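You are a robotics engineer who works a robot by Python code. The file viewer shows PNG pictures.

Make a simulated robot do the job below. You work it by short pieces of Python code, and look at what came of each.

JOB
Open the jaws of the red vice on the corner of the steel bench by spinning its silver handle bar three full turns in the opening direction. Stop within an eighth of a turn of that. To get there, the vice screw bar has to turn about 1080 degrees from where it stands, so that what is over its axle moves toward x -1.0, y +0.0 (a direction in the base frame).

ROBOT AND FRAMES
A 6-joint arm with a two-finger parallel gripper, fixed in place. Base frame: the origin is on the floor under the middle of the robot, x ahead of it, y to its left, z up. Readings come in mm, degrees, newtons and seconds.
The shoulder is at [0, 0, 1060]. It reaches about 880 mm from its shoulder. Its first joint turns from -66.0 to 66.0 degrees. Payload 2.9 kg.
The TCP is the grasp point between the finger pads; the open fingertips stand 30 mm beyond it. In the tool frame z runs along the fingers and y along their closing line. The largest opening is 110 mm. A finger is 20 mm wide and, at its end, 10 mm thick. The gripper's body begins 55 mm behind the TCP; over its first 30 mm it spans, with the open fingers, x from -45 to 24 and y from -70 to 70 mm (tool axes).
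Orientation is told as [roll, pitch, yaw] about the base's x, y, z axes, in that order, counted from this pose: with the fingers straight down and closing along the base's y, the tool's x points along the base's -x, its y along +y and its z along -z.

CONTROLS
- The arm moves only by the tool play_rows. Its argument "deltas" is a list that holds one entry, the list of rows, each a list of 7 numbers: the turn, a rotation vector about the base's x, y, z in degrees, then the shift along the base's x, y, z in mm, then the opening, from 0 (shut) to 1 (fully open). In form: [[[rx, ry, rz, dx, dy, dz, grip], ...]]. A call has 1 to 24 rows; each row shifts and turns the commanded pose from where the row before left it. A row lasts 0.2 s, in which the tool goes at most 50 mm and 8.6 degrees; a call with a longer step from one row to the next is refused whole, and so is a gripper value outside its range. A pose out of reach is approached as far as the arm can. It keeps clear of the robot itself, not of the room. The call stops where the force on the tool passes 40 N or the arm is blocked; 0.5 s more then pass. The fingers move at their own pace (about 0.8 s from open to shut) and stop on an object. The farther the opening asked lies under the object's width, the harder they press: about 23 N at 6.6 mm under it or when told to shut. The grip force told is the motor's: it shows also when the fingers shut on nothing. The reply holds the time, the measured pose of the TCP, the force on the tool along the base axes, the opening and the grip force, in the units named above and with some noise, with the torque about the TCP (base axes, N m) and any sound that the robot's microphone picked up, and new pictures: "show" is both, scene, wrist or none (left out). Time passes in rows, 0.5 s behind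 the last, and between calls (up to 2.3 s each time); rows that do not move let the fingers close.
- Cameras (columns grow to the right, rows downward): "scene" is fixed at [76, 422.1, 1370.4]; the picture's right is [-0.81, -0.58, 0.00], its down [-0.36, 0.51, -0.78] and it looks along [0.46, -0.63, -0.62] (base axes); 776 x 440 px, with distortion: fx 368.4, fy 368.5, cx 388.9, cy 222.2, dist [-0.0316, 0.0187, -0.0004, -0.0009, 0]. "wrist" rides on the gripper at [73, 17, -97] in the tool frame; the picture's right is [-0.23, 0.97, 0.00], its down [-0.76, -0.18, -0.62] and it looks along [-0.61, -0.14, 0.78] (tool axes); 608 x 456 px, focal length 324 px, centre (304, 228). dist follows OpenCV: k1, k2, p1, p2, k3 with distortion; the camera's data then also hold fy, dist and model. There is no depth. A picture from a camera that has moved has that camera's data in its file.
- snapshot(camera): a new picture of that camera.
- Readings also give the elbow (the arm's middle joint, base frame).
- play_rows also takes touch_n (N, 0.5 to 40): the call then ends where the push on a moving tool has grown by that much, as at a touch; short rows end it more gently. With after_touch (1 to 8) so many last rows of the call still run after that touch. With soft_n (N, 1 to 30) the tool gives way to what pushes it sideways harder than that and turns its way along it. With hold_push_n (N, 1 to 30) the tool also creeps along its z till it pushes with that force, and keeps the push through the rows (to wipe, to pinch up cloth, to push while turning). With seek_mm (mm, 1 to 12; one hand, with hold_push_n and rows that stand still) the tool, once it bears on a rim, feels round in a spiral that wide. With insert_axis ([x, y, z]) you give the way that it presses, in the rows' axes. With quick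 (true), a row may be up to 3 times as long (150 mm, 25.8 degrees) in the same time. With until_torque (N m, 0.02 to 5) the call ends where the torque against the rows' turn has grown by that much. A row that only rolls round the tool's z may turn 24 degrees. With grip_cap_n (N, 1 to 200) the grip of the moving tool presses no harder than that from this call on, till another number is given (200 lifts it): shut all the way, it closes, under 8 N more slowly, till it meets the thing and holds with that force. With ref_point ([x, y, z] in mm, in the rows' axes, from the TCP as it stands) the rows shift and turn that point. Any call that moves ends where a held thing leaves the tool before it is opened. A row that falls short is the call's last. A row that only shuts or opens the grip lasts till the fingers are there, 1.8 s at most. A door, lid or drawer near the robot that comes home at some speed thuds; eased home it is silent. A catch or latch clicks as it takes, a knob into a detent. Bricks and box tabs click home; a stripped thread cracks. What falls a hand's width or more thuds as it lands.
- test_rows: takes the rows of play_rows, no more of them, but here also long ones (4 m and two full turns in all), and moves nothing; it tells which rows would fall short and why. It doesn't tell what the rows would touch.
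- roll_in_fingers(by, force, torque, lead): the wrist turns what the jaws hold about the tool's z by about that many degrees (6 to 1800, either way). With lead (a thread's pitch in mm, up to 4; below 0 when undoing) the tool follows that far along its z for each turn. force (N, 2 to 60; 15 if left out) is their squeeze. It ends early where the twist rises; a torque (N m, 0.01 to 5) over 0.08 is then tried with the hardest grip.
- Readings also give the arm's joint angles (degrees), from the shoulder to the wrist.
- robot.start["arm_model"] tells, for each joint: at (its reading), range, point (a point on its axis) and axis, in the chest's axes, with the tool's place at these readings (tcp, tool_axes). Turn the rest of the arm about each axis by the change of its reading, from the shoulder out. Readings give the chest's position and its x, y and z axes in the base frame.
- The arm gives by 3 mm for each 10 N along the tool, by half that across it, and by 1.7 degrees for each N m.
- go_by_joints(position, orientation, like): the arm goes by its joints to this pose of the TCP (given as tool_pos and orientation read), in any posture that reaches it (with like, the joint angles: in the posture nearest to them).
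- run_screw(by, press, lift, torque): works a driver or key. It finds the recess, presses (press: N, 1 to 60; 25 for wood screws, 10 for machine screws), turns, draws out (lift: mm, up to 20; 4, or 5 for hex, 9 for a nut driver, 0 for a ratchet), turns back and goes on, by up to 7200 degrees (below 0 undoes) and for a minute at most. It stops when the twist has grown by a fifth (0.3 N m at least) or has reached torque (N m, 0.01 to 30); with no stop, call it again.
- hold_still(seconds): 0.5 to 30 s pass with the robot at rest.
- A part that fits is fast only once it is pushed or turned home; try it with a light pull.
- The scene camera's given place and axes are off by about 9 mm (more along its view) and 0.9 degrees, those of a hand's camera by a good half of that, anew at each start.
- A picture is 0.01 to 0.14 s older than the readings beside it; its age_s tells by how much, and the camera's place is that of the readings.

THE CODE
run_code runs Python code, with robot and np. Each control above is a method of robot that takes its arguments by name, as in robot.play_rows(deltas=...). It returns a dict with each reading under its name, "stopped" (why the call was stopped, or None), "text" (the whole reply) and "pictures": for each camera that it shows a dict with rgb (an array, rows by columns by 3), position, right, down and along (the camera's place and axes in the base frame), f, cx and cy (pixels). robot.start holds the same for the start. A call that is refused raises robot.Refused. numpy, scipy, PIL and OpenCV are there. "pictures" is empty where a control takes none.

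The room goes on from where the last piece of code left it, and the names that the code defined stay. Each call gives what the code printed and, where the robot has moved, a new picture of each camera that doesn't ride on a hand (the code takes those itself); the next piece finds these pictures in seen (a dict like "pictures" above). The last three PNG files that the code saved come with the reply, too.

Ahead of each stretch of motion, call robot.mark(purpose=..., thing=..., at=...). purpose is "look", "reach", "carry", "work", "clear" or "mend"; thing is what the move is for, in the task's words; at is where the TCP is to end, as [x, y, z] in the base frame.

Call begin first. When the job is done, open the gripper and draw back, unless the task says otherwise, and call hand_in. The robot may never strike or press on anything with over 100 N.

Request:
begin()

```text
The code runs in /workdir/runs/start0.
t: 0.0
tool_pos: [366.3, 165.2, 1066.9]
orientation: [0.1, 0.0, 0.0]
contact_force: [-0.1, 0.1, -0.8]
moment: [0.02, 0.0, -0.01]
finger_gap: 110.4
gripper_force: 0.0
joint angles: [-24.3, 14.4, 0.0, 107.2, 0.0, 58.4, 24.3]
elbow: [109.3, 49.5, 1408.8]
chest position: [-0.1, 0.1, 1060.3]
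chest axes: [[1.0, 0.0, 0.0], [0.0, 1.0, 0.0], [0.0, 0.0, 1.0]]
at 0 s; pictures: scene
```

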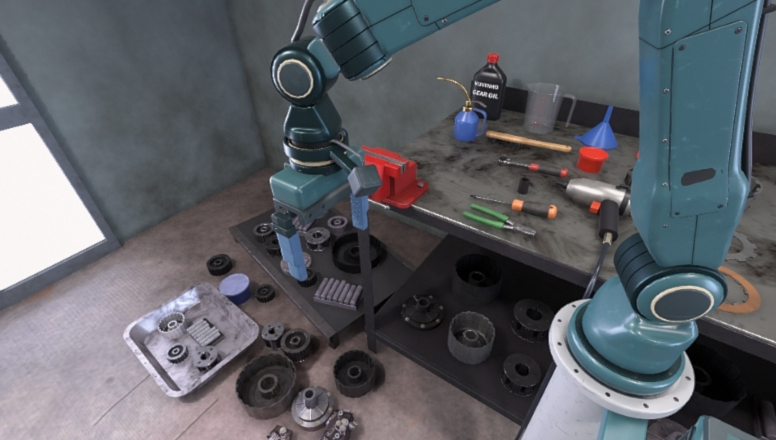

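```python
from PIL import Image
import json
print(robot.start.keys())
print(robot.start['arm_model'])
s=robot.snapshot(camera='scene'); w=robot.snapshot(camera='wrist')
print(s['text']); 
ps=s['pictures']['scene']; pw=w['pictures']['wrist']
print({k:v for k,v in ps.items() if k!='rgb'}); print({k:v for k,v in pw.items() if k!='rgb'})
Image.fromarray(ps['rgb']).crop((260,90,480,260)).resize((1100,850),Image.LANCZOS).save('s.png')
Image.fromarray(pw['rgb']).resize((1216,912),Image.LANCZOS).save('w.png')
```

```text
dict_keys(['stopped', 'text', 't', 'tool_pos', 'orientation', 'contact_force', 'moment', 'finger_gap', 'gripper_force', 'joint angles', 'elbow', 'chest position', 'chest axes', 'pictures', 'arm_model'])
{'at': [-24.28, 14.41, 0.0, 107.23, -0.01, 58.37, 24.28], 'range': [[-64.0, 64.0], [-84.0, 118.0], [0.0, 0.0], [2.0, 147.0], [-84.0, 84.0], [-115.0, 115.0], [-172.0, 172.0]], 'point': [[0.0, 0.0, -119.0], [0.0, 0.0, 0.0], [25.0, 11.3, 106.7], [109.0, 49.1, 348.4], [318.6, 143.7, 240.9], [365.7, 164.9, 209.1], [365.6, 164.9, 143.1]], 'axis': [[0.0, 0.0, -1.0], [-0.4111, 0.9116, 0.0], [0.0, 0.0, 0.0], [-0.4111, 0.9116, 0.0], [-0.4781, -0.2156, -0.8514], [-0.4113, 0.9115, 0.0001], [-0.0001, 0.0, -1.0]], 'slides': [False, False, False, False, False, False, False], 'tcp': [365.6, 164.9, 8.1], 'tool_axes': [[-1.0, -0.0001, 0.0001], [-0.0001, 1.0, 0.0], [-0.0001, 0.0, -1.0]]}
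taken
{'position': array([  76. ,  422.1, 1370.4]), 'right': array([-0.8123, -0.5832,  0.    ]), 'down': array([-0.3638,  0.5067, -0.7816]), 'along': array([ 0.4558, -0.6349, -0.6238]), 'f': 368.4, 'cx': 388.9, 'cy': 222.2, 'fy': 368.5, 'dist': array([-0.0316,  0.0187, -0.0004, -0.0009,  0.    ]), 'model': 'radial', 'age_s': 0.025}
{'position': array([ 291.5,  181.5, 1165.7]), 'right': array([ 2.261e-01,  9.741e-01, -3.000e-04]), 'down': array([ 0.7619, -0.1766,  0.6232]), 'along': array([ 0.607 , -0.1411, -0.7821]), 'f': 323.8, 'cx': 304.0, 'cy': 228.0, 'age_s': 0.053}
at 0 s; pictures: s.png, w.png
```

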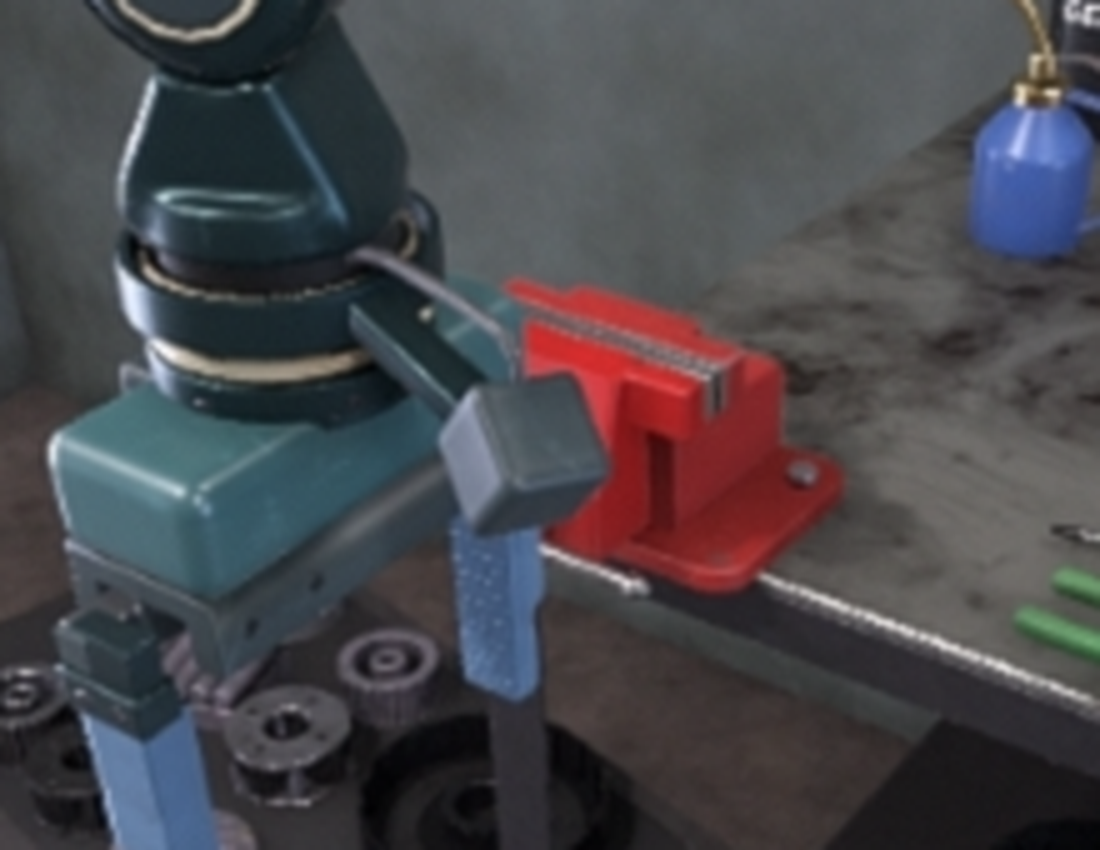

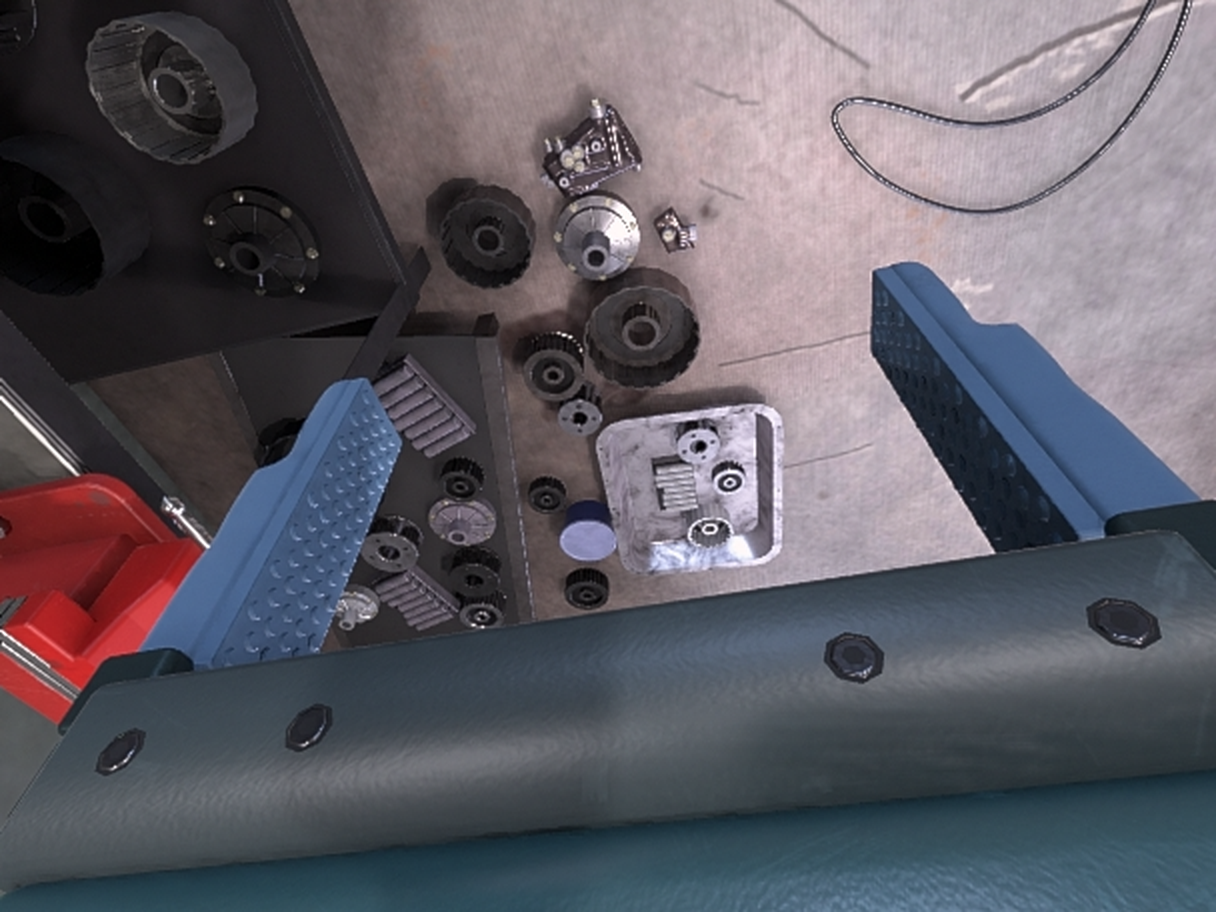

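```python
import cv2
from scipy.spatial.transform import Rotation as Rot
np.set_printoptions(precision=2,suppress=True)
def ray(p,u,v):
    if 'dist' in p:
        K=np.array([[p['f'],0,p['cx']],[0,p.get('fy',p['f']),p['cy']],[0,0,1]])
        x,y=cv2.undistortPoints(np.array([[[u,v]]],float),K,np.array(p['dist']))[0,0]
    else: x,y=(u-p['cx'])/p['f'],(v-p['cy'])/p['f']
    d=np.array(p['right'])*x+np.array(p['down'])*y+np.array(p['along'])
    return np.array(p['position'],float),d/np.linalg.norm(d)
def proj(p,X):
    X=np.atleast_2d(X)-p['position']
    c=np.stack([X@p['right'],X@p['down'],X@p['along']],1)
    K=np.array([[p['f'],0,p['cx']],[0,p.get('fy',p['f']),p['cy']],[0,0,1]])
    return cv2.projectPoints(c,np.zeros(3),np.zeros(3),K,np.array(p.get('dist',np.zeros(5)),float))[0][:,0]
def tri(*rays):
    A=np.zeros((3,3));b=np.zeros(3)
    for o,d in rays:
        M=np.eye(3)-np.outer(d,d);A+=M;b+=M@o
    X=np.linalg.solve(A,b)
    return X,[float(np.linalg.norm(np.cross(X-o,d))) for o,d in rays]
def onplane(r,ax,val):
    o,d=r;return o+d*(val-o[ax])/d[ax]
print('bar end',tri(ray(ps,386.5,206.5),ray(pw,86,254)))
print('jaw end',tri(ray(ps,260+715/5,90+375/5),ray(pw,0,315)))
print('base corner',tri(ray(ps,260+735/5,90+575/5),ray(pw,52,240)))
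def crop(p,box,k,name):
    Image.fromarray(p['rgb']).crop(box).resize(((box[2]-box[0])*k,(box[3]-box[1])*k),Image.BICUBIC).save(name)
crop(pw,(0,180,160,380),6,'w.png')
```

```text
bar end (array([ 593.55, -290.02,  733.19]), [5.237239243675903, 5.237239243676115])
jaw end (array([ 506.49, -226.22,  933.2 ]), [8.504644224450846, 8.504644224450836])
base corner (array([ 563.76, -353.93,  712.19]), [3.8321749946128265, 3.8321749946127586])
at 0 s; pictures: w.png
```

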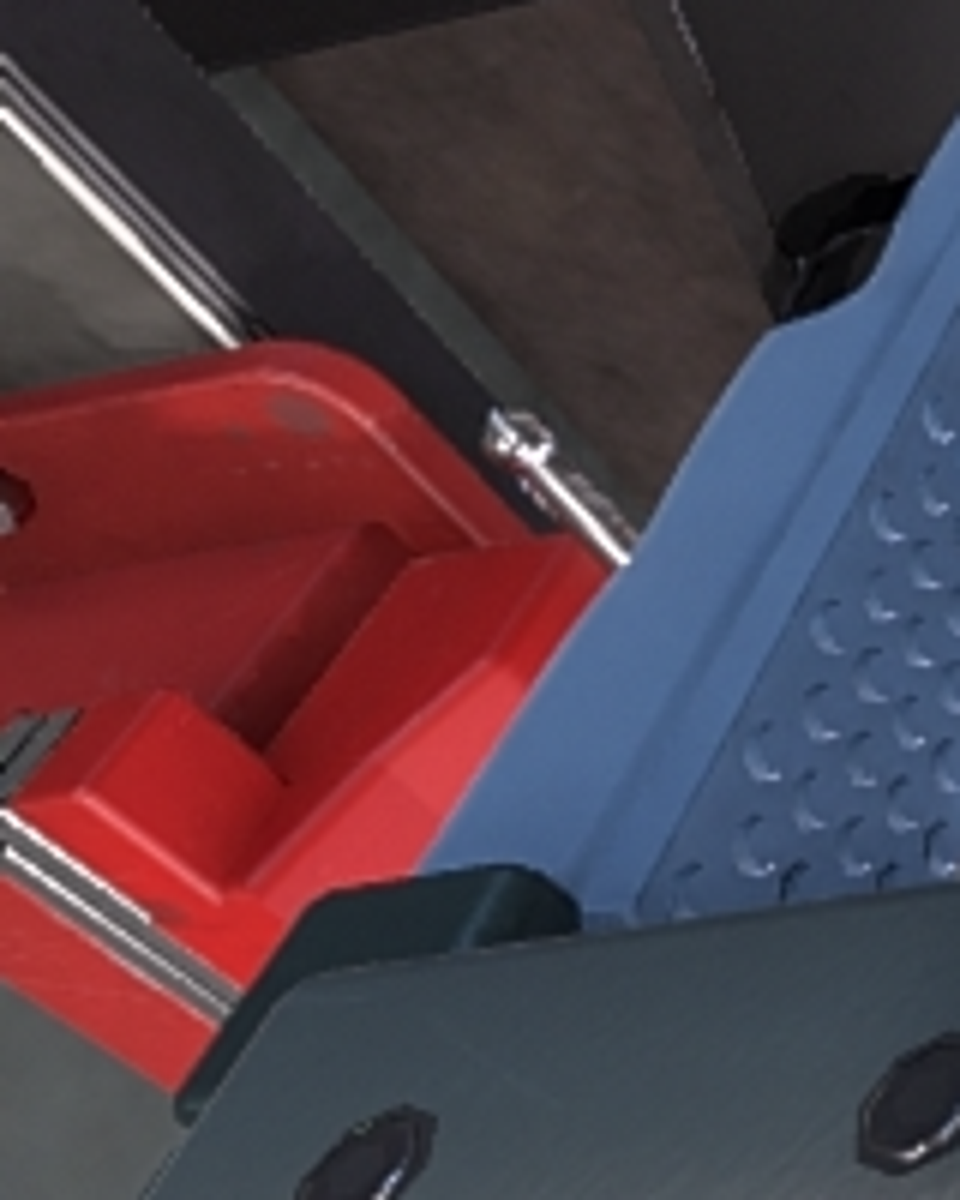

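```python
f1=onplane(ray(ps,373,351),2,0); f2=onplane(ray(pw,212,128),2,0); print(f1,f2)
for y in (-150,-175,-200,-225,-250):
    print(y,[onplane(ray(ps,u,v),1,y) for u,v in ((413,206),(480,231),(600,281),(770,345))], onplane(ray(pw,0,198),1,y),onplane(ray(pw,39,237),1,y))
for y in (-100,-125,-150,-175,-200):
    print(onplane(ray(ps,386.5,206.5),1,y),onplane(ray(pw,86,254),1,y))
crop(ps,(300,130,520,380),4,'s.png')
```

```text
[ 630.26 -236.91   -0.  ] [ 659.29 -253.12    0.  ]
-150 [array([ 420.44, -150.  ,  885.44]), array([ 259.18, -150.  ,  891.36]), array([  28.87, -150.  ,  888.86]), array([-200.32, -150.  ,  897.98])] [ 394.89 -150.    897.9 ] [ 447.24 -150.    897.  ]
-175 [array([ 435.49, -175.  ,  864.25]), array([ 267.18, -175.  ,  870.43]), array([  26.81, -175.  ,  867.82]), array([-212.39, -175.  ,  877.34])] [ 402.69 -175.    877.71] [ 458.99 -175.    876.74]
-200 [array([ 450.54, -200.  ,  843.06]), array([ 275.19, -200.  ,  849.49]), array([  24.75, -200.  ,  846.78]), array([-224.47, -200.  ,  856.69])] [ 410.48 -200.    857.51] [ 470.73 -200.    856.47]
-225 [array([ 465.59, -225.  ,  821.87]), array([ 283.19, -225.  ,  828.56]), array([  22.69, -225.  ,  825.74]), array([-236.54, -225.  ,  836.05])] [ 418.28 -225.    837.32] [ 482.48 -225.    836.21]
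-250 [array([ 480.64, -250.  ,  800.67]), array([ 291.2 , -250.  ,  807.63]), array([  20.63, -250.  ,  804.69]), array([-248.62, -250.  ,  815.4 ])] [ 426.08 -250.    817.12] [ 494.22 -250.    815.94]
[ 457.23 -100.    898.05] [ 470.57 -100.    911.7 ]
[ 475.49 -125.    875.43] [ 486.47 -125.    889.14]
[ 493.74 -150.    852.81] [ 502.37 -150.    866.59]
[ 512.   -175.    830.19] [ 518.28 -175.    844.03]
[ 530.25 -200.    807.57] [ 534.18 -200.    821.47]
at 0 s; pictures: s.png
```

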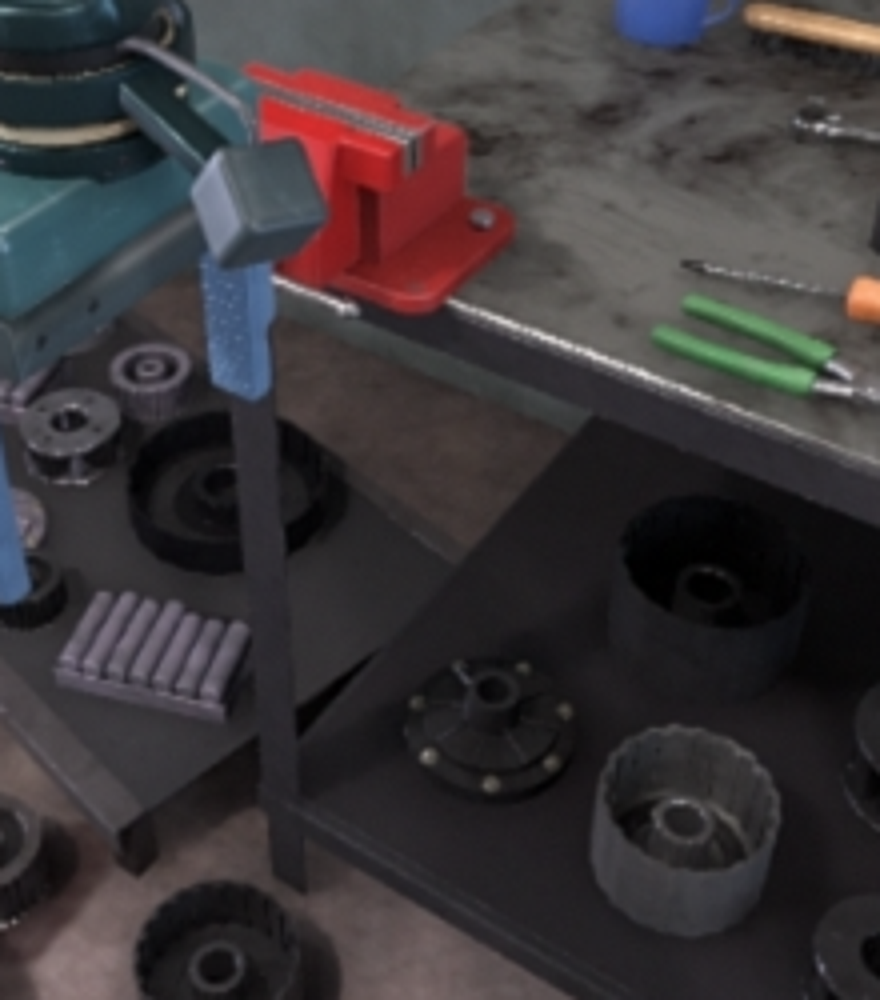

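```python
from scipy.optimize import least_squares
am=robot.start['arm_model']; chest=np.array([0,0,1060.])
R0=np.diag([-1.,1,-1])
def fk(q,pts=False):
    R=np.eye(3);t=np.zeros(3);P=[]
    for i in range(7):
        a=np.array(am['axis'][i]);p=np.array(am['point'][i])
        P.append(R@p+t+chest)
        if np.linalg.norm(a)<.5: continue
        Ri=Rot.from_rotvec(a/np.linalg.norm(a)*np.radians(q[i]-am['at'][i])).as_matrix()
        t=t+R@(p-Ri@p);R=R@Ri
    out=(R@np.array(am['tcp'])+t+chest, R@np.array(am['tool_axes']).T)
    return out+(np.array(P),) if pts else out
def Rof(o): return Rot.from_euler('xyz',o,degrees=True).as_matrix()@R0
idx=[0,1,3,4,5,6]
def ik(p,R,q0):
    def f(x):
        q=np.zeros(7);q[idx]=x;pp,RR=fk(q)
        return np.r_[pp-p,200*Rot.from_matrix(RR@R.T).as_rotvec()]
    r=least_squares(f,np.array(q0)[idx]);q=np.zeros(7);q[idx]=r.x;return q,r.cost
def ikpath(p0,Ra,p1,Rb,q,n=8):
    rv=Rot.from_matrix(Rb@Ra.T).as_rotvec()
    for s in np.linspace(0,1,n+1)[1:]:
        q,c=ik(p0+(p1-p0)*s,Rot.from_rotvec(rv*s).as_matrix()@Ra,q)
    return q
q0=np.array(am['at']);p0=np.array(robot.start['tool_pos'])
for o in ([-60,0,0],[-70,0,0],[-80,0,0],[-70,0,10],[-70,0,-10],[-75,0,15]):
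    R=Rof(o);C=np.array([570,-160,860.])
    q=ikpath(p0,R0,C-30*R[:,2],R,q0);Q=[]
    for a in np.radians(np.arange(0,360,30)):
        q,c=ik(C+60*np.array([np.cos(a),0,np.sin(a)])-30*R[:,2],R,q);Q.append(q)
    Q=np.array(Q);print(o,R[:,2],Q.min(0),Q.max(0))
    print('   ',proj(ps,fk(Q.mean(0),True)[2][3:]).round().tolist(),proj(ps,C))
```

```text
[-60, 0, 0] [ 0.   -0.87 -0.5 ] [-10.8   61.06   0.    18.75  67.63  23.   -70.94] [ -9.16  92.73   0.    85.32  89.32  31.23 -22.97]
    [[376.0, 155.0], [275.0, 201.0], [291.0, 188.0], [314.0, 188.0]] [[363.97 191.64]]
[-70, 0, 0] [ 0.   -0.94 -0.34] [ -12.83   91.56    0.    -49.43   88.74   14.44 -110.5 ] [-10.76 122.92   0.    16.73 108.75  22.73 -62.  ]
    [[387.0, 270.0], [264.0, 222.0], [288.0, 206.0], [311.0, 200.0]] [[363.97 191.64]]
[-80, 0, 0] [ 0.   -0.98 -0.17] [ -14.06   95.94    0.    -45.8    91.4     6.3  -104.01] [-11.78 124.92   0.    14.64 105.83  14.25 -60.83]
    [[389.0, 279.0], [267.0, 243.0], [290.0, 225.0], [312.0, 213.0]] [[363.97 191.64]]
[-70, 0, 10] [ 0.16 -0.93 -0.34] [-13.48  62.08   0.    47.18  72.22   9.85 -49.1 ] [-10.91  84.3    0.    92.76  77.76  15.96 -18.66]
    [[372.0, 151.0], [290.0, 228.0], [305.0, 215.0], [324.0, 207.0]] [[363.97 191.64]]
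[-70, 0, -10] [-0.16 -0.93 -0.34] [-11.41  88.75   0.   -30.22  90.69  16.71 -98.34] [-10.28 113.86   0.    18.13 113.86  26.91 -59.56]
    [[380.0, 244.0], [261.0, 217.0], [285.0, 201.0], [311.0, 197.0]] [[363.97 191.64]]
[-75, 0, 15] [ 0.25 -0.93 -0.26] [-14.4   63.09   0.    55.8   75.32   3.21 -43.29] [-11.44  83.52   0.    96.19  76.66   7.78 -15.3 ]
    [[371.0, 155.0], [299.0, 241.0], [314.0, 227.0], [330.0, 215.0]] [[363.97 191.64]]
at 0 s; pictures: none, as the robot has not moved
```

```python
cmd_p=np.array(robot.start['tool_pos'],float); cmd_R=R0.copy(); cmd_g=1.0
def line_rows(p1,R1,g1,n):
    s=np.linspace(0,1,n+1); s=0.5*s+0.5*(3*s**2-2*s**3); ds=np.diff(s)
    rv=Rot.from_matrix(R1@cmd_R.T).as_rotvec(degrees=True)
    return [[*(rv*d),*((np.array(p1)-cmd_p)*d),float(g1)] for d in ds]
def tolist(rows): return [[[float(x) for x in r] for r in rows]]
Rw=Rof([-70,0,14]); p1=np.array([480,-35,930.])
rows=line_rows(p1,Rw,1.0,11)
print(robot.test_rows(deltas=tolist(rows))['text'])
robot.mark(purpose='reach',thing='silver handle bar of the vice',at=p1.tolist())
r=robot.play_rows(deltas=tolist(rows),show='both');print(r['text'])
cmd_p=p1.copy();cmd_R=Rw.copy()
pw1=robot.snapshot(camera='wrist')['pictures']['wrist'];ps1=r['pictures']['scene']
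crop(pw1,(0,0,608,456),2,'w.png');crop(ps1,(260,110,480,280),5,'s.png')
```

```text
every row is in reach
t: 2.7
tool_pos: [480.1, -35.0, 931.9]
orientation: [-70.0, -0.2, 13.9]
contact_force: [-0.4, 0.3, 0.0]
moment: [0.01, 0.0, 0.01]
finger_gap: 110.4
gripper_force: 0.1
joint angles: [-26.2, 57.0, 0.0, 100.2, 75.4, 18.4, -18.0]
elbow: [290.9, 141.4, 1234.3]
joints allow a turn about the tool's z of: [190.0, -150.0]
chest position: [-0.1, 0.1, 1060.3]
chest axes: [[1.0, 0.0, 0.0], [0.0, 1.0, 0.0], [0.0, 0.0, 1.0]]
at 3 s; pictures: scene, w.png, s.png
```

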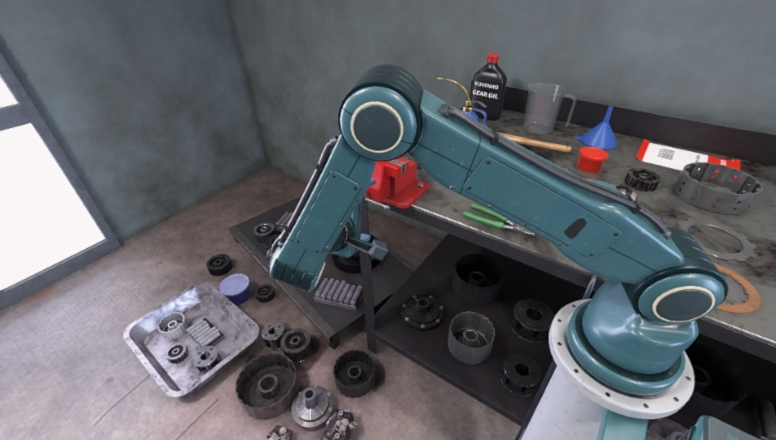

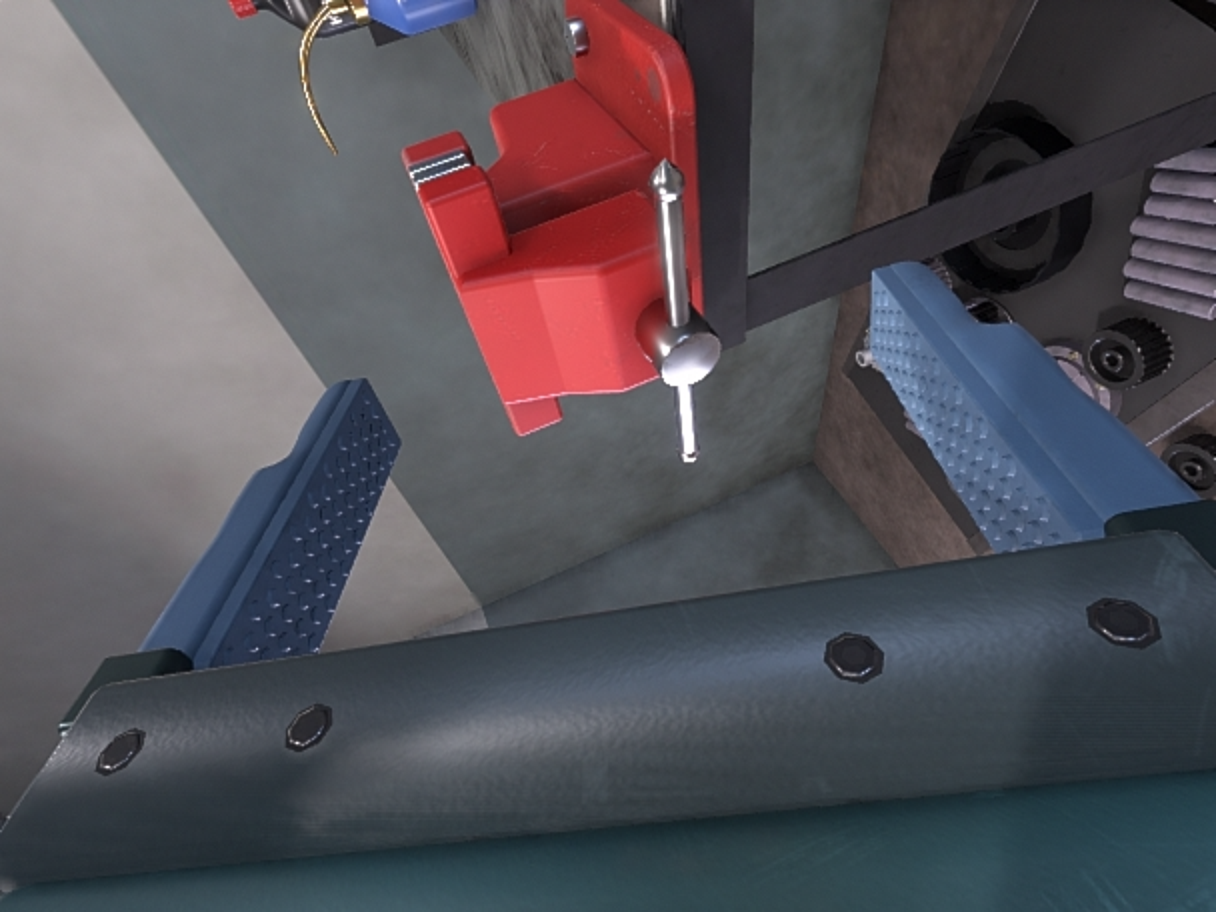

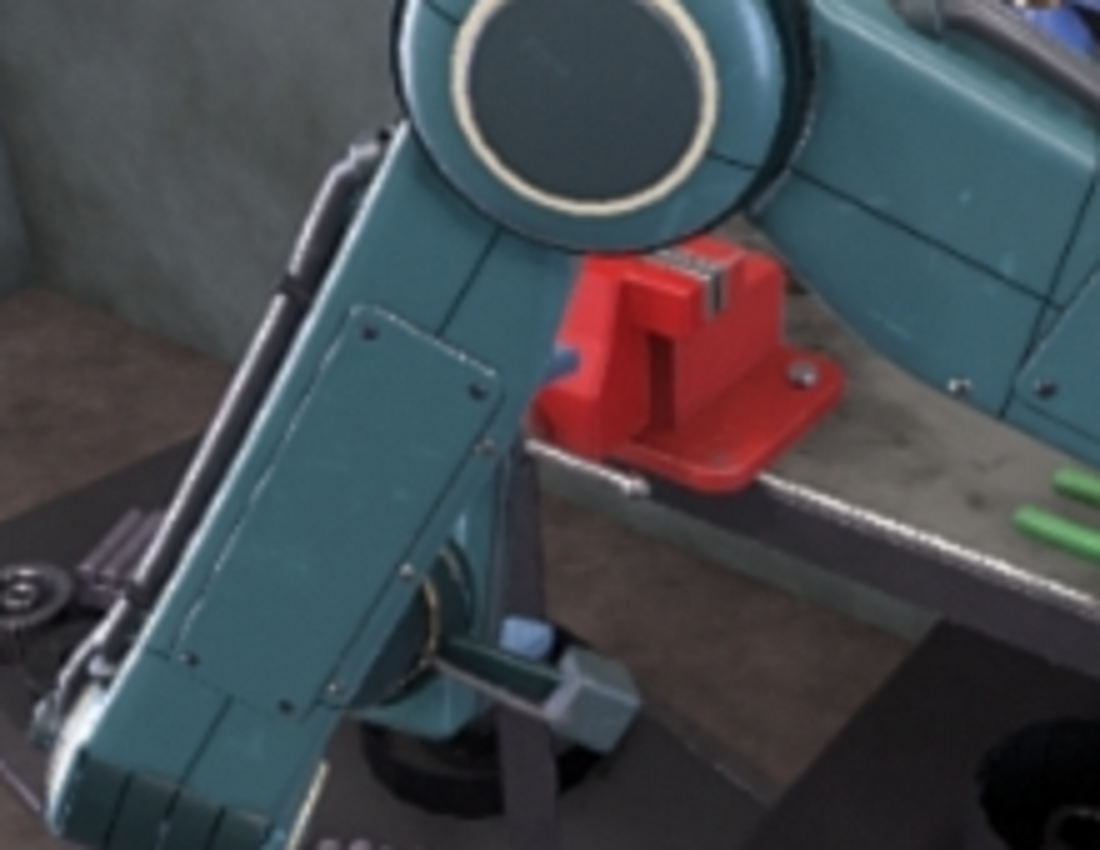

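```python
def avgshot(cam,n=5):
    P=[robot.snapshot(camera=cam)['pictures'][cam] for _ in range(n)]
    p=dict(P[0]);p['rgb']=np.mean([x['rgb'] for x in P],0).astype(np.uint8)
    for k in ('position','right','down','along'): p[k]=np.mean([x[k] for x in P],0)
    return p
pw1=avgshot('wrist');ps1=avgshot('scene')
print({k:v for k,v in pw1.items() if k!='rgb'})
crop(pw1,(180,0,400,250),5,'w.png');crop(ps1,(355,145,440,220),12,'s.png')
```

```text
{'position': array([384.1,  41. , 949.5]), 'right': array([ 0.14,  0.38, -0.91]), 'down': array([0.61, 0.69, 0.38]), 'along': array([ 0.78, -0.61, -0.13]), 'f': 323.8, 'cx': 304.0, 'cy': 228.0, 'age_s': 0.052}
at 3 s; pictures: w.png, s.png
```

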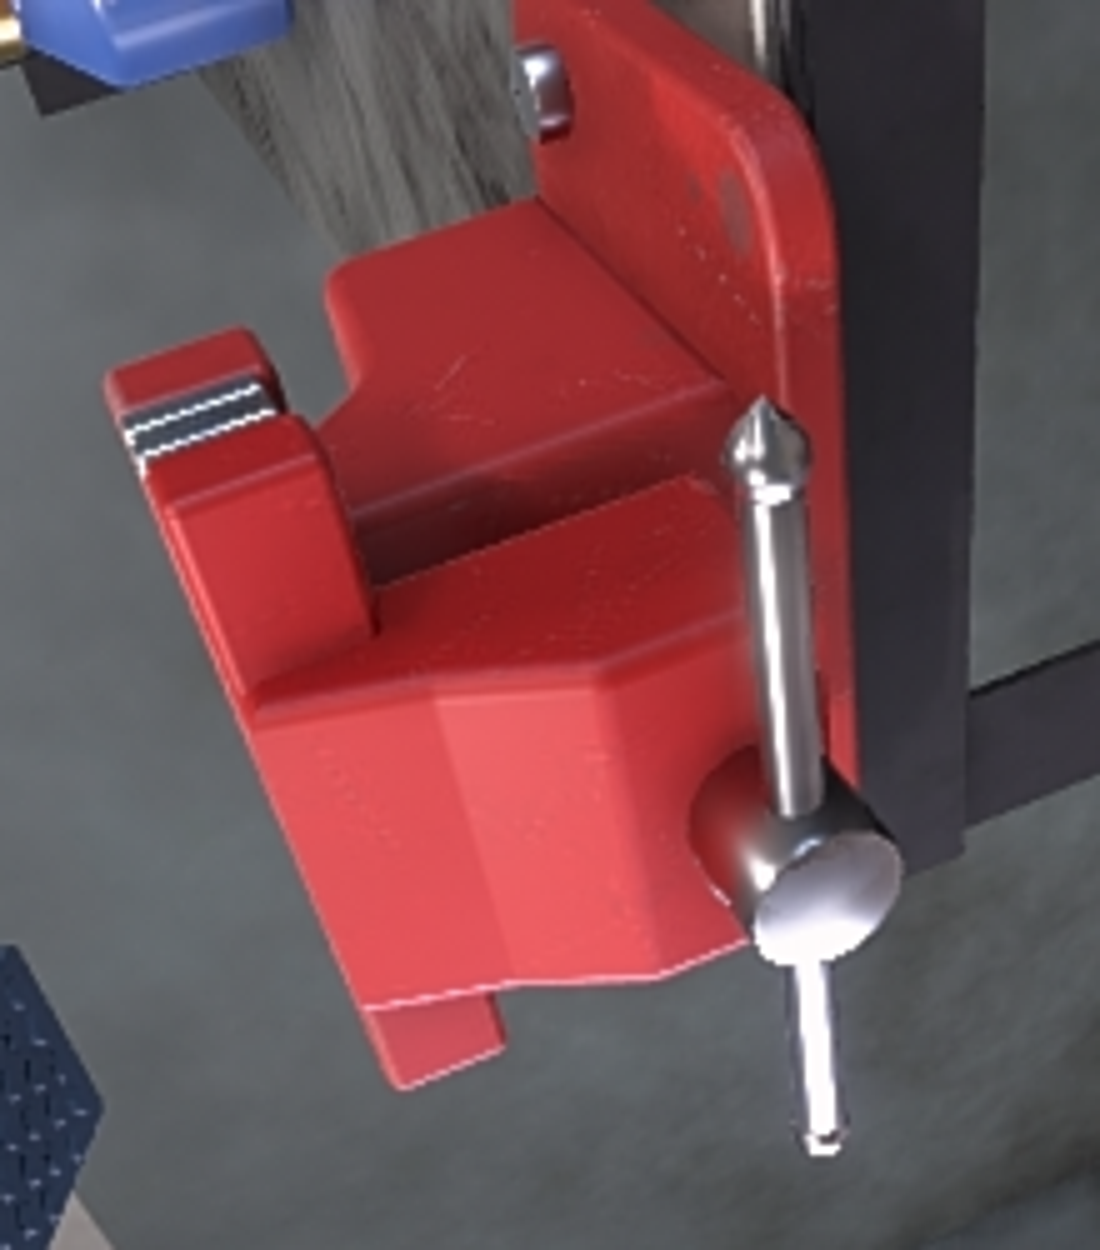

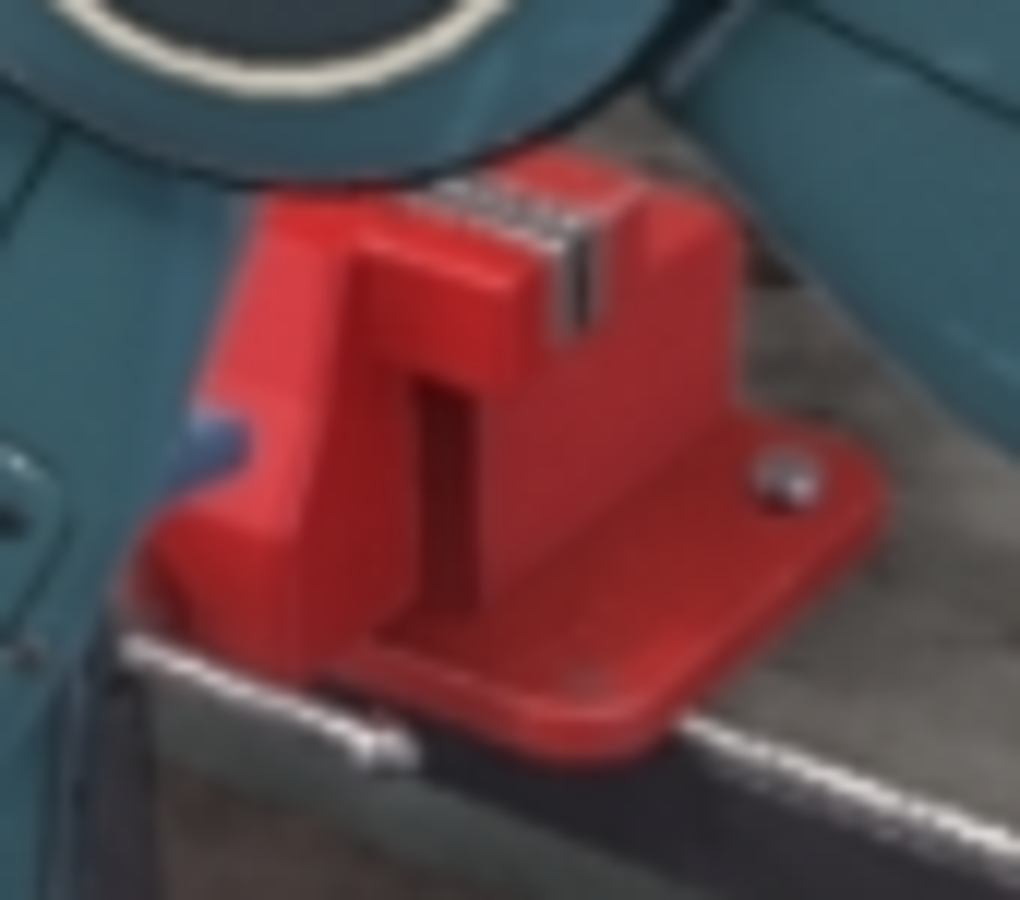

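```python
W1=lambda x,y:(180+x/5-.5,y/5-.5); W0=lambda x,y:(x/6-.5,180+y/6-.5); S1=lambda x,y:(355+x/12-.5,145+y/12-.5); H=lambda x,y:(x/2-.5,y/2-.5)
F={'knob':{'w1':W1(767,453),'w0':W0(520,437),'s':S1(388,742)},
'spot':{'w1':W1(735,210),'w0':W0(298,413),'s':S1(587,682)},
'jt':{'w1':W1(172,512),'w0':W0(75,795),'s':S1(513,287)},
'jb':{'w1':W1(325,455),'w0':W0(170,692),'s':S1(510,390)},
'ji':{'w1':W1(245,695),'w0':W0(222,897),'s':S1(365,238)},
'ji2':{'w1':W1(376,635),'w0':W0(285,785)},
'bolt':{'w1':W1(530,90),'s':S1(787,472)},
'spout':{'w1':H(336,153),'s':(437,78)},
'blue':{'w0':H(587,540),'s':(234,284)},
'silver':{'w0':H(595,257),'s':(311,395)},
'drum':{'w0':H(642,334),'s':(266,383)},
'hubb':{'w0':H(246,261),'s':(424,300)},
'drum2':{'w0':H(170,92),'s':(470,333)},
}
cams={'w0':pw,'w1':pw1,'s':ps1}
for k,v in F.items():
    print(k,tri(*[ray(cams[c],*uv) for c,uv in v.items()]), tri(*[ray(cams[c],*uv) for c,uv in v.items() if c!='s']) if 'w0' in v and 'w1' in v else '')
crop(pw1,(140,160,240,260),9,'a.png');crop(pw1,(410,110,510,210),9,'b.png')
```

```text
knob (array([ 489.05, -136.52,  871.87]), [2.6585457145498705, 6.056164428423872, 8.524315941122468]) (array([ 497.63, -145.45,  869.12]), [0.5684661218906918, 0.5684661218905674])
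spot (array([ 494.59, -215.76,  839.24]), [3.3798512903611577, 5.856448959029443, 9.096644399362894]) (array([ 501.7 , -224.48,  837.56]), [0.47198513545023646, 0.4719851354503932])
jt (array([ 498.56, -191.15,  942.96]), [2.572458307360644, 6.451193373496292, 8.07557135014422]) (array([ 506.95, -201.28,  942.93]), [0.3548614094185999, 0.3548614094186732])
jb (array([ 499.22, -191.82,  918.88]), [1.8582528253762751, 6.23690155703167, 7.731814903157963]) (array([ 506.95, -200.86,  918.19]), [1.0749406446589798, 1.0749406446588723])
ji (array([ 530.54, -188.11,  943.43]), [0.9722330352062234, 6.593595122387997, 6.855783189265629]) (array([ 540.06, -198.92,  942.79]), [1.2371366300197497, 1.2371366300197237])
ji2 (array([ 536.83, -198.4 ,  918.99]), [0.6215431386589167, 0.6215431386588521]) (array([ 536.83, -198.4 ,  918.99]), [0.6215431386589167, 0.6215431386588521])
bolt (array([ 493.45, -293.04,  846.11]), [5.4492522352271555, 5.449252235227106]) 
spout (array([ 657.03, -654.13,  996.25]), [0.5098154046779158, 0.5098154046780392]) 
blue (array([1504.15, -162.27,  -74.29]), [12.886842395740352, 12.886842395740288]) 
silver (array([727.43,  45.73, -21.55]), [11.41176076081595, 11.411760760815607]) 
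drum (array([942.05,  98.37, -87.67]), [8.381562915281126, 8.381562915281084]) 
hubb (array([ 570.39, -531.2 ,   77.64]), [2.3120813669622295, 2.3120813669623312]) 
drum2 (array([ 313.87, -454.49,  137.58]), [0.7884712073174559, 0.7884712073175274])
at 3 s; pictures: a.png, b.png
```

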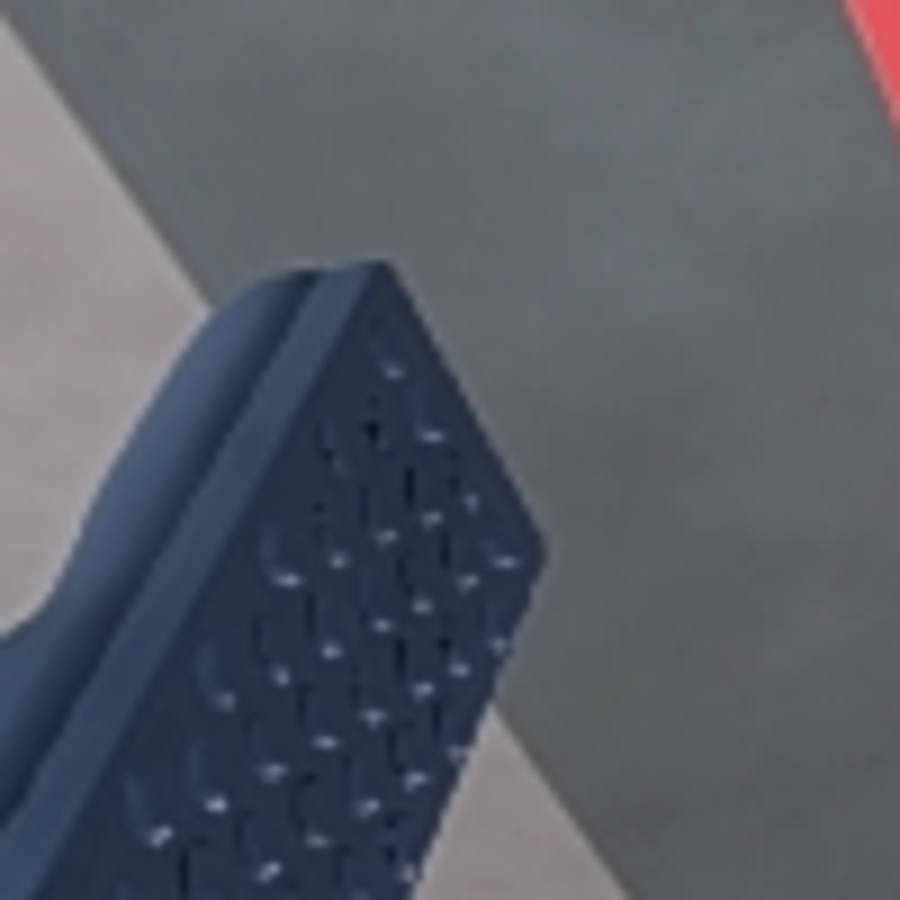

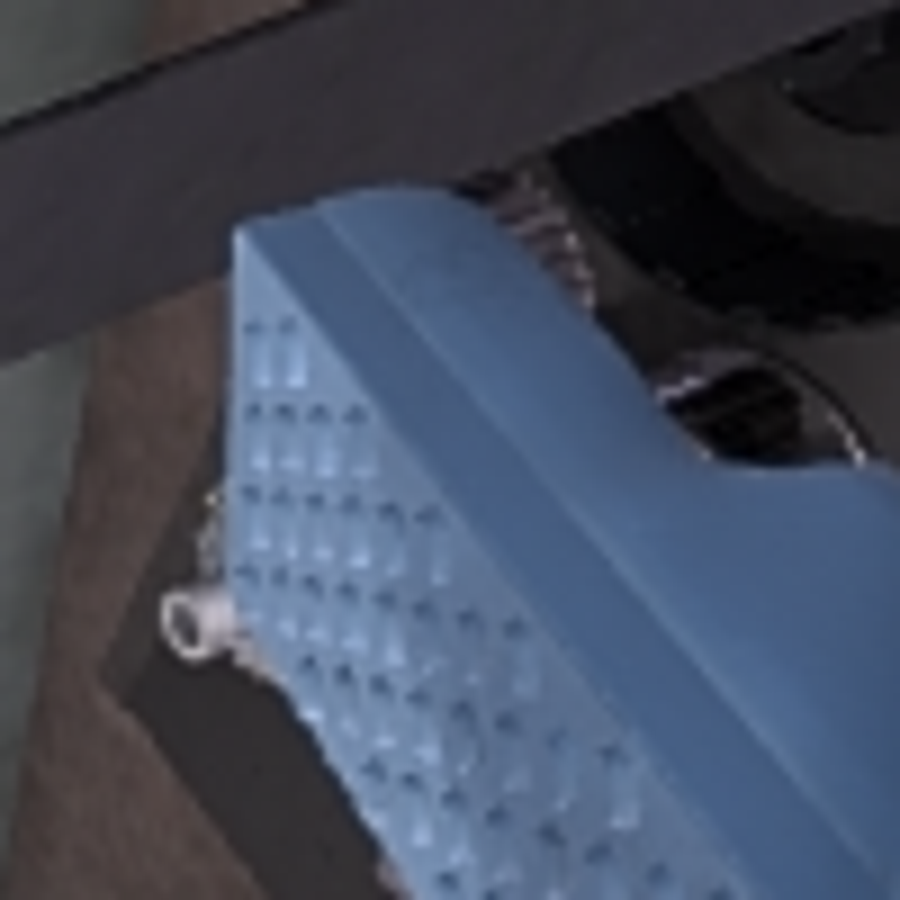

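```python
tp1=np.array(r['tool_pos']);R1=Rof(r['orientation'])
tips=np.array([[10,-55.2,30],[-10,-55.2,30],[10,55.2,30],[-10,55.2,30]])
tipuv=np.array([[140+386/9,160+258/9],[140+550/9,160+553/9],[410+235/9,110+226/9],[410+226/9,110+603/9]])-.5
print(proj(pw1,tp1+tips@R1.T),tipuv)
def adj(p,x):
    B=np.array([p['right'],p['down'],p['along']]).T
    q=dict(p);q['position']=p['position']+B@x[:3];B2=B@Rot.from_rotvec(x[3:6],degrees=True).as_matrix()
    q['right'],q['down'],q['along']=B2.T;return q
def bundle(F,cams,tw=1.0):
    names=list(F);X0=np.array([tri(*[ray(cams[c],*uv) for c,uv in F[k].items()])[0] for k in names])
    def res(x):
        cc={c:adj(p,x[6:12] if c=='s' else x[:6]) for c,p in cams.items()}
        X=x[12:].reshape(-1,3);o=[x[:3]/3,x[3:6]/.35,x[6:9]/7,x[9:12]/.6]
        for k,P in zip(names,X):
            for c,uv in F[k].items(): o.append((proj(cc[c],P)[0]-uv)/1.0)
        o.append(tw*(proj(cc['w1'],tp1+tips@R1.T)-tipuv).ravel()/1.5)
        return np.concatenate(o)
    s=least_squares(res,np.r_[np.zeros(12),X0.ravel()],loss='soft_l1')
    return s.x[:6],s.x[6:12],dict(zip(names,s.x[12:].reshape(-1,3))),s.cost
for tw in (0,1):
    xw,xs,X,c=bundle(F,cams,tw);print(xw,xs,c);print({k:X[k] for k in ('knob','spot','jt','jb','ji','bolt')})
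    a=adj(pw1,xw);yb=X['knob'][1]
    k1=onplane(ray(a,*W1(767,453)),1,yb);k2=onplane(ray(a,*W1(823,1135)),1,yb);C=(k1+k2)/2
    print('knobs',k1,k2,'centre',C,np.linalg.norm(k1-k2))
    print('hub face',onplane(ray(a,*W1(828,900)),0,C[0]),'bar enters hub',onplane(ray(a,*W1(800,805)),1,yb))
    print('jaw far corner',onplane(ray(a,*W1(400,1088)),1,X['jt'][1]),onplane(ray(a,*W1(400,1088)),2,X['jt'][2]))
    print('jaw front corner',onplane(ray(a,*W1(598,675)),0,X['ji'][0]), 'base front',onplane(ray(a,*W1(778,280)),2,X['spot'][2]))
```

```text
[[184.4  190.62]
 [202.51 224.08]
 [431.67 138.92]
 [431.07 180.28]] [[182.39 188.17]
 [200.61 220.94]
 [435.61 134.61]
 [434.61 176.5 ]]
[-0.99 -0.42 -0.24 -0.26 -0.08  0.09] [-5.33 -6.55 -0.81  0.48 -0.05  0.71] 4.566178298578549
{'knob': array([ 498.71, -147.92,  869.48]), 'spot': array([ 503.07, -227.42,  837.69]), 'jt': array([ 507.22, -202.82,  944.15]), 'jb': array([ 507.25, -202.74,  919.25]), 'ji': array([ 540.1 , -200.28,  944.2 ]), 'bolt': array([ 506.19, -312.74,  843.86])}
knobs [ 498.72 -147.92  869.47] [ 647.39 -147.92  869.09] centre [ 573.06 -147.92  869.28] 148.67669890294775
hub face [ 573.06 -138.34  869.05] bar enters hub [ 559.93 -147.92  868.6 ]
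jaw far corner [ 645.63 -202.82  944.26] [ 650.17 -207.03  944.15]
jaw front corner [ 540.1  -172.06  891.37] base front [ 508.99 -211.78  837.69]
[ 0.08  0.1   2.86 -0.38 -0.13  0.08] [-6.46 -5.11 -0.21  0.57 -0.14  0.68] 5.6539388077716595
{'knob': array([ 500.23, -145.98,  869.88]), 'spot': array([ 504.99, -225.2 ,  838.28]), 'jt': array([ 509.55, -201.89,  943.4 ]), 'jb': array([ 509.48, -201.59,  918.72]), 'ji': array([ 542.32, -199.44,  943.49]), 'bolt': array([ 508.93, -311.49,  843.84])}
knobs [ 500.17 -145.98  869.89] [ 646.82 -145.98  869.6 ] centre [ 573.49 -145.98  869.74] 146.64322832443855
hub face [ 573.49 -136.61  869.48] bar enters hub [ 560.5  -145.98  869.06]
jaw far corner [ 647.11 -201.89  943.67] [ 660.32 -214.12  943.4 ]
jaw front corner [ 542.32 -171.56  890.99] base front [ 510.87 -209.74  838.28]
at 3 s; pictures: none, as the robot has not moved
```

```python
cmd_p=np.array([480,-35,931.5]); C=np.array([573.2,-147,869.5]); RAD=50.; zt=Rw[:,2]
def tcp_at(phi,dy=0,d=16,rad=None):
    a=np.radians(phi); return C+(rad or RAD)*np.array([-np.cos(a),0,-np.sin(a)])+np.array([0,dy,0])+(d-30)*zt
p2=tcp_at(-36)-36*zt
robot.mark(purpose='reach',thing='silver handle bar of the vice',at=p2.tolist())
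r2=robot.play_rows(deltas=tolist(line_rows(p2,Rw,0.0,6)));print(p2,r2['text']);cmd_p=p2.copy()
pw2=avgshot('wrist');crop(pw2,(0,0,608,456),2,'w.png');crop(pw2,(120,0,400,280),4,'a.png')
print(proj(adj(pw2,xw),np.array([X['knob'],X['jt'],X['jb'],X['ji'],C,k2])))
```

```text
[ 521.38 -101.41  915.99] t: 4.4
tool_pos: [519.6, -101.0, 916.2]
orientation: [-70.1, -0.2, 13.8]
contact_force: [-0.5, 0.6, -0.2]
moment: [-0.02, 0.02, 0.0]
finger_gap: 0.0
gripper_force: 16.9
joint angles: [-16.6, 60.6, 0.0, 93.6, 73.0, 10.9, -23.5]
elbow: [322.0, 96.0, 1216.2]
joints allow a turn about the tool's z of: [190.0, -140.0]
chest position: [-0.1, 0.1, 1060.3]
chest axes: [[1.0, 0.0, 0.0], [0.0, 1.0, 0.0], [0.0, 0.0, 1.0]]
[[358.24  84.93]
 [183.17 102.66]
 [227.45  87.36]
 [207.49 154.16]
 [359.99 198.78]
 [361.67 263.64]]
at 4 s; pictures: scene, w.png, a.png
```

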